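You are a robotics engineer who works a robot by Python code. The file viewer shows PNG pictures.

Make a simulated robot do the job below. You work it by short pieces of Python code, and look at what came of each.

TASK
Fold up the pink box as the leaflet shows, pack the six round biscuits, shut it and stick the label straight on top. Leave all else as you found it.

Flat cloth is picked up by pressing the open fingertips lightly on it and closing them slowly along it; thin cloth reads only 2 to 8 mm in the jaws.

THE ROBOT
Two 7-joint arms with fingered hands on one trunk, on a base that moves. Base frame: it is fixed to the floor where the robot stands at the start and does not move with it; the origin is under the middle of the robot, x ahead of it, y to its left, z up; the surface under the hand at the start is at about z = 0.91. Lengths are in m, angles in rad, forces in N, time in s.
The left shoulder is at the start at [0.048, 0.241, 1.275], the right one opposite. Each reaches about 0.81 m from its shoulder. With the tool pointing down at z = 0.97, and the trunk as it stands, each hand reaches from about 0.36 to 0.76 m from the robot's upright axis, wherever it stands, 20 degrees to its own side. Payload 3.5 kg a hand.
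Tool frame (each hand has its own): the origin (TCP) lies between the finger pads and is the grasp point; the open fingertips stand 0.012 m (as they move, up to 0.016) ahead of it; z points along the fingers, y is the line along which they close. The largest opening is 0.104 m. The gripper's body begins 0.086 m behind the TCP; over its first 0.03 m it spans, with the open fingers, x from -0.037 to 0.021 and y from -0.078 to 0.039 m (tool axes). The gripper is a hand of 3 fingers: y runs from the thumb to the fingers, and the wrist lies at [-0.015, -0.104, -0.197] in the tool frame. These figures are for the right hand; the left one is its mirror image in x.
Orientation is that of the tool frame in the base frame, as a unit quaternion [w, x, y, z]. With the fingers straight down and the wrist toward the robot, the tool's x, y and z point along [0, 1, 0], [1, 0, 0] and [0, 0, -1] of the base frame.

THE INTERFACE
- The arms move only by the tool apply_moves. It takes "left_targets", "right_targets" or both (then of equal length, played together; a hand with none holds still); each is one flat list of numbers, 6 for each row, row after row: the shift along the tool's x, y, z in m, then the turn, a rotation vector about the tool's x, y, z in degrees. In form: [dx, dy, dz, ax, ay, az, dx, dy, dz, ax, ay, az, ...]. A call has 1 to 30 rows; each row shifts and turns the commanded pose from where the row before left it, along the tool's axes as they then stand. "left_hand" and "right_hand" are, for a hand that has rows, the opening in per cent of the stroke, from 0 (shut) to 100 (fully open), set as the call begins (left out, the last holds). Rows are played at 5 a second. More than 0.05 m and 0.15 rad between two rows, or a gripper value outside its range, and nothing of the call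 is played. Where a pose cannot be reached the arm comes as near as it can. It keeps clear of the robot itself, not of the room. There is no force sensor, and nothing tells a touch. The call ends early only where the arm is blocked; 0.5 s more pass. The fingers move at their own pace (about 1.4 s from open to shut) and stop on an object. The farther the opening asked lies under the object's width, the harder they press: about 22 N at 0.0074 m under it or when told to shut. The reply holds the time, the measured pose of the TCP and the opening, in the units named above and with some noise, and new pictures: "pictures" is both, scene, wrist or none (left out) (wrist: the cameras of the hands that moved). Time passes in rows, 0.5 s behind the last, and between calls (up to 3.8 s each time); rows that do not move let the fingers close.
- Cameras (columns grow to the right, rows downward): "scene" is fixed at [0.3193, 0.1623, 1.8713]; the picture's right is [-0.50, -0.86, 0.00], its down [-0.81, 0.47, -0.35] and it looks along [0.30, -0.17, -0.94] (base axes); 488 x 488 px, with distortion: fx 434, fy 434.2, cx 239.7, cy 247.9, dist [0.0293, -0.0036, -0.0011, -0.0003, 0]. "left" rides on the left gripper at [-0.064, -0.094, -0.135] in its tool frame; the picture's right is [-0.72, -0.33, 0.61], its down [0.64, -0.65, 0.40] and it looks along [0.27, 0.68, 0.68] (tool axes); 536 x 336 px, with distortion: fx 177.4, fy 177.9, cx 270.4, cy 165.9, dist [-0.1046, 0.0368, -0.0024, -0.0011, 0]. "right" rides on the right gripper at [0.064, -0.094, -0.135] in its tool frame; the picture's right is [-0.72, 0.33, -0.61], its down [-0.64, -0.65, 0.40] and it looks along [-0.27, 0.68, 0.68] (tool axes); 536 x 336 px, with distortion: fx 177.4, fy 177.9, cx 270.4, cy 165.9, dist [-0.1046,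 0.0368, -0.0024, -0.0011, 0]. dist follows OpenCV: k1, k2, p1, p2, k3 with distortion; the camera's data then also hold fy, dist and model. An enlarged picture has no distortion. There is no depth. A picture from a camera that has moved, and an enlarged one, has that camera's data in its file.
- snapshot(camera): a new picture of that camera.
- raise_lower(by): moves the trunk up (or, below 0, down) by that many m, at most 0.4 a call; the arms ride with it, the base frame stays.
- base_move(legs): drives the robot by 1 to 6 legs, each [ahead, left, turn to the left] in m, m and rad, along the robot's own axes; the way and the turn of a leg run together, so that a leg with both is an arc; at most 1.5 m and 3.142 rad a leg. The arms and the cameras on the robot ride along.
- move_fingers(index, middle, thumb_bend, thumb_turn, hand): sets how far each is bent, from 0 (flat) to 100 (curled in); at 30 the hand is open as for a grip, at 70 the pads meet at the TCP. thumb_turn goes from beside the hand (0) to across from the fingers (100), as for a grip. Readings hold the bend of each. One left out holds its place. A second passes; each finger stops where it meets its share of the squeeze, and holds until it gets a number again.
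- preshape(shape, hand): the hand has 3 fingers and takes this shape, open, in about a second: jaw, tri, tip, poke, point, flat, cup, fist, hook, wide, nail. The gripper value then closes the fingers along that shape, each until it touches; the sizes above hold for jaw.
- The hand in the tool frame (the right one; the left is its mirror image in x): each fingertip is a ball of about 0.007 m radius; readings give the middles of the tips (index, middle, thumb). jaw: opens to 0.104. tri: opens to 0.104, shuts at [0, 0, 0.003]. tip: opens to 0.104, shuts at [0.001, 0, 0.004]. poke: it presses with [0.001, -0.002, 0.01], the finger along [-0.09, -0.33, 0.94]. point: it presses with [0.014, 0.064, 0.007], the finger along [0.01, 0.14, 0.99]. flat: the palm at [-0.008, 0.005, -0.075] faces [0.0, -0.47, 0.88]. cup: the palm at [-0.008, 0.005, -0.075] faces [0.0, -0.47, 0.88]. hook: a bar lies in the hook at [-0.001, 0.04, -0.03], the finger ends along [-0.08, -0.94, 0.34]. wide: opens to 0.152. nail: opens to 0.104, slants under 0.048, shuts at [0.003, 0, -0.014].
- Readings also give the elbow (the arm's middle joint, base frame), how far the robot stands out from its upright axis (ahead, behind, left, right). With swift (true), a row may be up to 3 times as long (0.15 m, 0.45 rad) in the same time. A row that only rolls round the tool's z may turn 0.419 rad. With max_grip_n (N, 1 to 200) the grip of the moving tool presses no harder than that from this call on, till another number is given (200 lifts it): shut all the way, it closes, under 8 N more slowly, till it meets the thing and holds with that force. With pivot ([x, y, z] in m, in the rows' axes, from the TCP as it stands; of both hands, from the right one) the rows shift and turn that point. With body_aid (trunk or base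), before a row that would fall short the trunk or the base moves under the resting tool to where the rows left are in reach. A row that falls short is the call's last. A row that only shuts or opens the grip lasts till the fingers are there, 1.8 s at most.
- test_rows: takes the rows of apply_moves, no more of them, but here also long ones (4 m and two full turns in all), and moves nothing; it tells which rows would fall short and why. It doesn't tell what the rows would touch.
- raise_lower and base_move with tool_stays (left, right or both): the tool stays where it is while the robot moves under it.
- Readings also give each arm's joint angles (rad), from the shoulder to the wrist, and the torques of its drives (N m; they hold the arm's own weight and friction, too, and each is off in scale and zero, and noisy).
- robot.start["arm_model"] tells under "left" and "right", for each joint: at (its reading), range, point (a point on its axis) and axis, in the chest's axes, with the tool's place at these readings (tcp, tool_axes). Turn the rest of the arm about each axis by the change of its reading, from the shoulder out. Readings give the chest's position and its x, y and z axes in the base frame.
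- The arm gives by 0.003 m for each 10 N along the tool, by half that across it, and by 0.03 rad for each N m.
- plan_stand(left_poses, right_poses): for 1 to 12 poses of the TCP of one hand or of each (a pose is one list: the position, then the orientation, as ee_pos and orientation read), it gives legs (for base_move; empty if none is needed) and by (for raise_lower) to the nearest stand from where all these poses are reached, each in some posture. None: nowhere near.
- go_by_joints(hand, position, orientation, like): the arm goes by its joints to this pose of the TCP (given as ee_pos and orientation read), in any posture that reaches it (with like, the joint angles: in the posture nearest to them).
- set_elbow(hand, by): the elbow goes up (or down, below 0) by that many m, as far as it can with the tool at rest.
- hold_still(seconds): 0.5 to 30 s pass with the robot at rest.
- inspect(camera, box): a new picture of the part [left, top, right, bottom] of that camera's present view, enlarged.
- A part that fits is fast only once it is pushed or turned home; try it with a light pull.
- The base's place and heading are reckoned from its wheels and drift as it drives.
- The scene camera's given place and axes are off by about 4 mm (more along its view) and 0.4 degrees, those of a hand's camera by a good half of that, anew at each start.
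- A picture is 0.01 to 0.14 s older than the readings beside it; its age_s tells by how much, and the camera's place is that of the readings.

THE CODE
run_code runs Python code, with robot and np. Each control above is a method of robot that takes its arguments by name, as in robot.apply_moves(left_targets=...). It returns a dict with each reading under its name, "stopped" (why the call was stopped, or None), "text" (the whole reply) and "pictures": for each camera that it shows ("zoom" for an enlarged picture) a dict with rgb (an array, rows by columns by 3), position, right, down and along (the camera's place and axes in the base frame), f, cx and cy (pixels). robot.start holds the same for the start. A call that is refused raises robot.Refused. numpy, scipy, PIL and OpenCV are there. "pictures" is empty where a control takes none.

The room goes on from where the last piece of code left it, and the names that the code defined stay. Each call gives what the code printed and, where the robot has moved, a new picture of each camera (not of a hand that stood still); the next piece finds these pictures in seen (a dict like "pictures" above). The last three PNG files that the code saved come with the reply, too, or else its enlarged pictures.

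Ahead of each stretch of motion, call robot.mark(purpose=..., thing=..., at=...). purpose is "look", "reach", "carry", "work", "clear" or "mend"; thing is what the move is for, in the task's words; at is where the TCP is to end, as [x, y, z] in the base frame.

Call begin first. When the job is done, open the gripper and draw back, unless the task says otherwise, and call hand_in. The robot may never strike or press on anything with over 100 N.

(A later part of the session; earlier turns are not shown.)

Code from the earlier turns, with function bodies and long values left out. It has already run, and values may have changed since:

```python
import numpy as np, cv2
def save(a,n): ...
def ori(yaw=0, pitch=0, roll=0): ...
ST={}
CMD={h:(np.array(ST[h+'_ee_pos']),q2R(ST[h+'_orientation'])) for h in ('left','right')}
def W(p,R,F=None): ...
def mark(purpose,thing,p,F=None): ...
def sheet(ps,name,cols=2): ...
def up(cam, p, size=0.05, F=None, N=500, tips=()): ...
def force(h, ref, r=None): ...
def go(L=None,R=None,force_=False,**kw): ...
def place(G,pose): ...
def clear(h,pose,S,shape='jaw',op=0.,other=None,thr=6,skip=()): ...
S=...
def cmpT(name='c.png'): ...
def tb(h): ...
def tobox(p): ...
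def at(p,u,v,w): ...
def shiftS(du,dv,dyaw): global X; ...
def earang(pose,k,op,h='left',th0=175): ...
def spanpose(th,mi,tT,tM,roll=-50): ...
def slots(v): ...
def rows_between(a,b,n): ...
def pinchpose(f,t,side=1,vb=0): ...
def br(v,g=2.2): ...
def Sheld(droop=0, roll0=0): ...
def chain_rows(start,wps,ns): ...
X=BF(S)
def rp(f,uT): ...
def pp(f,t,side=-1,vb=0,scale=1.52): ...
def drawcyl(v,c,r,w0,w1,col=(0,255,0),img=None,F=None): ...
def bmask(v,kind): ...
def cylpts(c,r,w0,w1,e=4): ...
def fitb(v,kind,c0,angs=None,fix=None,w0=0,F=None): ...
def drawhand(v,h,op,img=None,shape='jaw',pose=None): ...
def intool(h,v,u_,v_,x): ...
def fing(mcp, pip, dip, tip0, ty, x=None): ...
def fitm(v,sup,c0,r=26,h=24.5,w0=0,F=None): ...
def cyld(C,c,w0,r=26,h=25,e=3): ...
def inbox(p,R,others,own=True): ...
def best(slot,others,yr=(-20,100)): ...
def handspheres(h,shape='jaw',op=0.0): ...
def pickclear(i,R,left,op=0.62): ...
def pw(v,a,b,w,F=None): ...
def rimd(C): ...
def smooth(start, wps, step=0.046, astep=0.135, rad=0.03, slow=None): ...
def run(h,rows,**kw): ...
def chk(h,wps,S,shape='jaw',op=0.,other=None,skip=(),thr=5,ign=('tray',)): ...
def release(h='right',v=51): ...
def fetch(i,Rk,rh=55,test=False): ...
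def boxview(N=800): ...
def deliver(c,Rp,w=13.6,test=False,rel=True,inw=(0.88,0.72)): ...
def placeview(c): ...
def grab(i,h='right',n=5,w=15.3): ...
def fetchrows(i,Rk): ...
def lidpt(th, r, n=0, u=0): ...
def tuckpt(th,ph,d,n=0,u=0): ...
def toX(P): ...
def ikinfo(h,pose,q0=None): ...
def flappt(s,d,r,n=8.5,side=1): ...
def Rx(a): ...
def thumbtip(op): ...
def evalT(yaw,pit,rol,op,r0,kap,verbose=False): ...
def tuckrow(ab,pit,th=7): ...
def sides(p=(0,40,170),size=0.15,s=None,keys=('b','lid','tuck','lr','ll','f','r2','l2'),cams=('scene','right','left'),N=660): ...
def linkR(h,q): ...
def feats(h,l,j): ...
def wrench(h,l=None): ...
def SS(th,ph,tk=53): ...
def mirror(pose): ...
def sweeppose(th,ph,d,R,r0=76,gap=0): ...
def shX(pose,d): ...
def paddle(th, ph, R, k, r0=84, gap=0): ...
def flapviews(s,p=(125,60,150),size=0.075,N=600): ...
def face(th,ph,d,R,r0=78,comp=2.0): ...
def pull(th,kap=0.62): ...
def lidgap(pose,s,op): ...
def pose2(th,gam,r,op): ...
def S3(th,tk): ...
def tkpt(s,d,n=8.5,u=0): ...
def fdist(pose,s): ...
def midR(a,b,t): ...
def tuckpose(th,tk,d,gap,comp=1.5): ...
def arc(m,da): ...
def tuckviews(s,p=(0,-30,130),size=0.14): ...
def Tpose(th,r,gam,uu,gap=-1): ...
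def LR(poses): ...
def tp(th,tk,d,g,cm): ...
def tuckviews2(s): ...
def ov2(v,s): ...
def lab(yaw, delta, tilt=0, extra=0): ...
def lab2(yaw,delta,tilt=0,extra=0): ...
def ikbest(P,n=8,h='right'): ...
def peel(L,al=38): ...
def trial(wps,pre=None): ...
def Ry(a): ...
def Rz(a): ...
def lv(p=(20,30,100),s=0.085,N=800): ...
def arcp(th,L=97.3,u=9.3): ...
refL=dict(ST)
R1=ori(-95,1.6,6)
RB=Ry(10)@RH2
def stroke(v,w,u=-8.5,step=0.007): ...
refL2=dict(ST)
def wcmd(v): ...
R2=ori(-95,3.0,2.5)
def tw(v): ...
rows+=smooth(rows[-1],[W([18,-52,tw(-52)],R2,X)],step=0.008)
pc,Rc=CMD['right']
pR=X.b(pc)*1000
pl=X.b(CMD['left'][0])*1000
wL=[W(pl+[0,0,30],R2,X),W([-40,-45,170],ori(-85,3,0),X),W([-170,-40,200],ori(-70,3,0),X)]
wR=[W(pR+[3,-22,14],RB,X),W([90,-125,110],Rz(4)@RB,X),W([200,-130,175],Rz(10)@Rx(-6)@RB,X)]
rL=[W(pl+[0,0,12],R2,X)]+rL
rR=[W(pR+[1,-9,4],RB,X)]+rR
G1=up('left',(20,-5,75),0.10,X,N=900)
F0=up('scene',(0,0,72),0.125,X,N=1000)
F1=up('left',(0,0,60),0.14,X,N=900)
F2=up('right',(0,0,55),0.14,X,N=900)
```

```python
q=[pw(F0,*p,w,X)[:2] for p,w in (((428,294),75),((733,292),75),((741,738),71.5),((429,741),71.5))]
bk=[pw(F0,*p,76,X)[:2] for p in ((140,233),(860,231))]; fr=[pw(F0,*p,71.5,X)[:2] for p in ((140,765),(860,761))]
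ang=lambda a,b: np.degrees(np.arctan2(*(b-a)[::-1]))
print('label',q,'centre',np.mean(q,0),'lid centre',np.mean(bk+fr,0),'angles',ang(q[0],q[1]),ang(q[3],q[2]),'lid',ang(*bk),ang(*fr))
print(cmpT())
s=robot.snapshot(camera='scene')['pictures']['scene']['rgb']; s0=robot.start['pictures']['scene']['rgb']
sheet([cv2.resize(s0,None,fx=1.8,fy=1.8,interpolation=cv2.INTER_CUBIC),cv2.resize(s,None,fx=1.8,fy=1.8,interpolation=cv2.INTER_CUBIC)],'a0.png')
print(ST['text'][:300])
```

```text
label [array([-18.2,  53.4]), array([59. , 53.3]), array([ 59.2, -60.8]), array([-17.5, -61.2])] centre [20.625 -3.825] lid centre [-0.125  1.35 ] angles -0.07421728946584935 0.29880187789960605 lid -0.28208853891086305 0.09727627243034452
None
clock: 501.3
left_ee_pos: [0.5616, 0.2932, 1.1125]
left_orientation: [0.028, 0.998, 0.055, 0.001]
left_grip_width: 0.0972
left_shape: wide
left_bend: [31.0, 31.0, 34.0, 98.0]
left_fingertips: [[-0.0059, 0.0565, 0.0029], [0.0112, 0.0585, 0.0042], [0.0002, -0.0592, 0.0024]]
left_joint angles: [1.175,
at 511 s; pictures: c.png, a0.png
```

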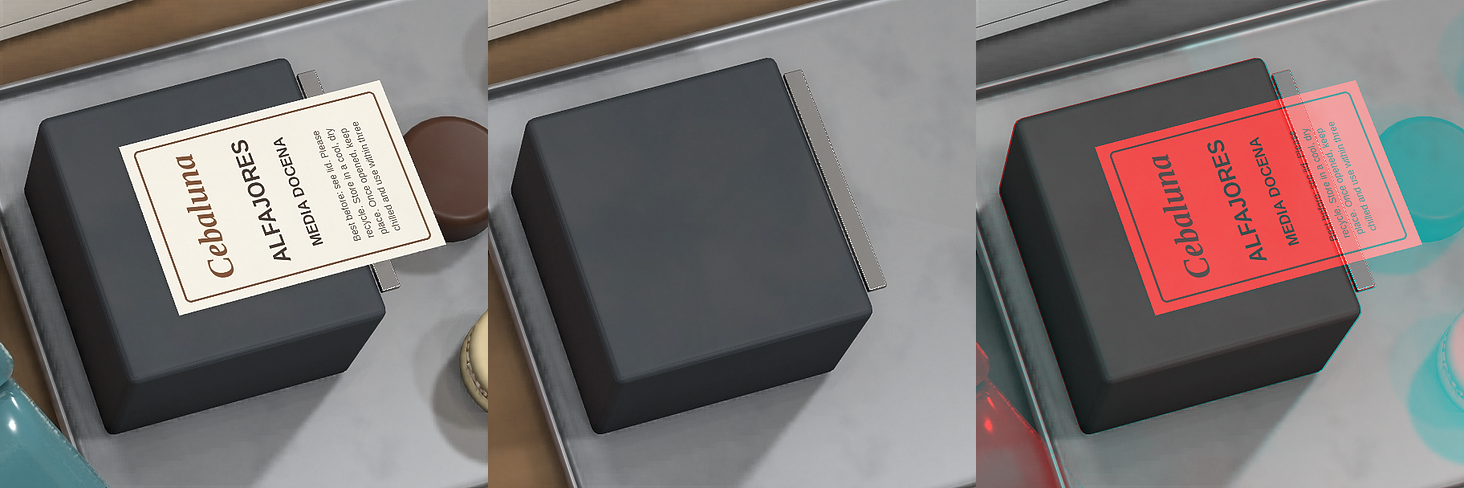

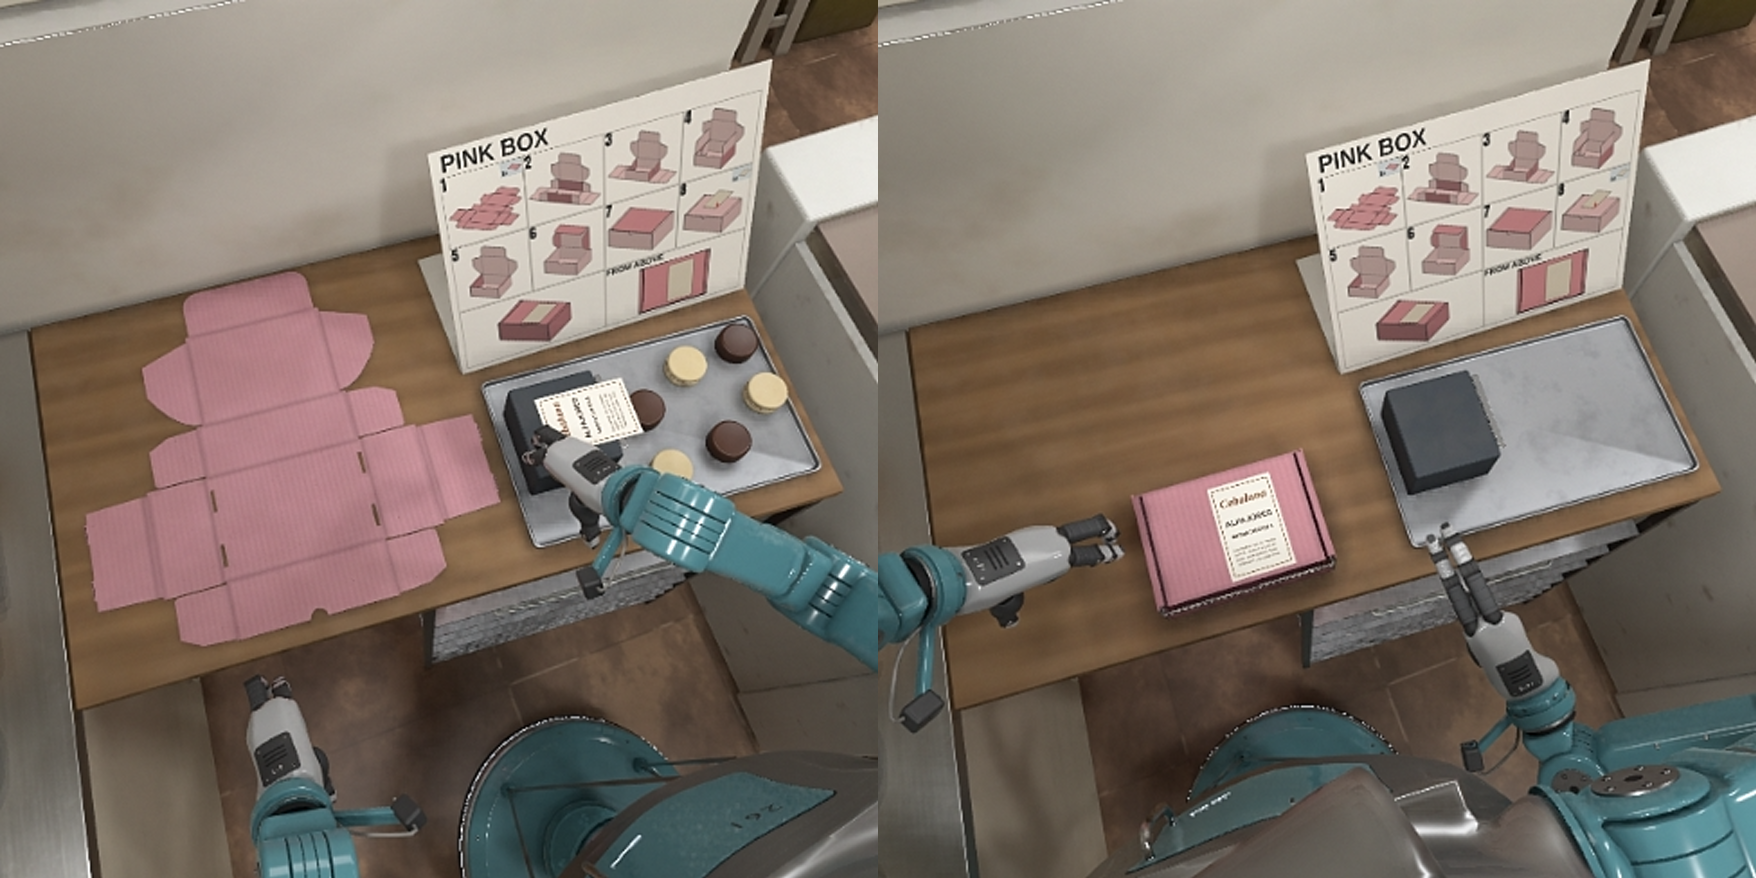

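Request:
hand_in()

```text
Handed in.
```

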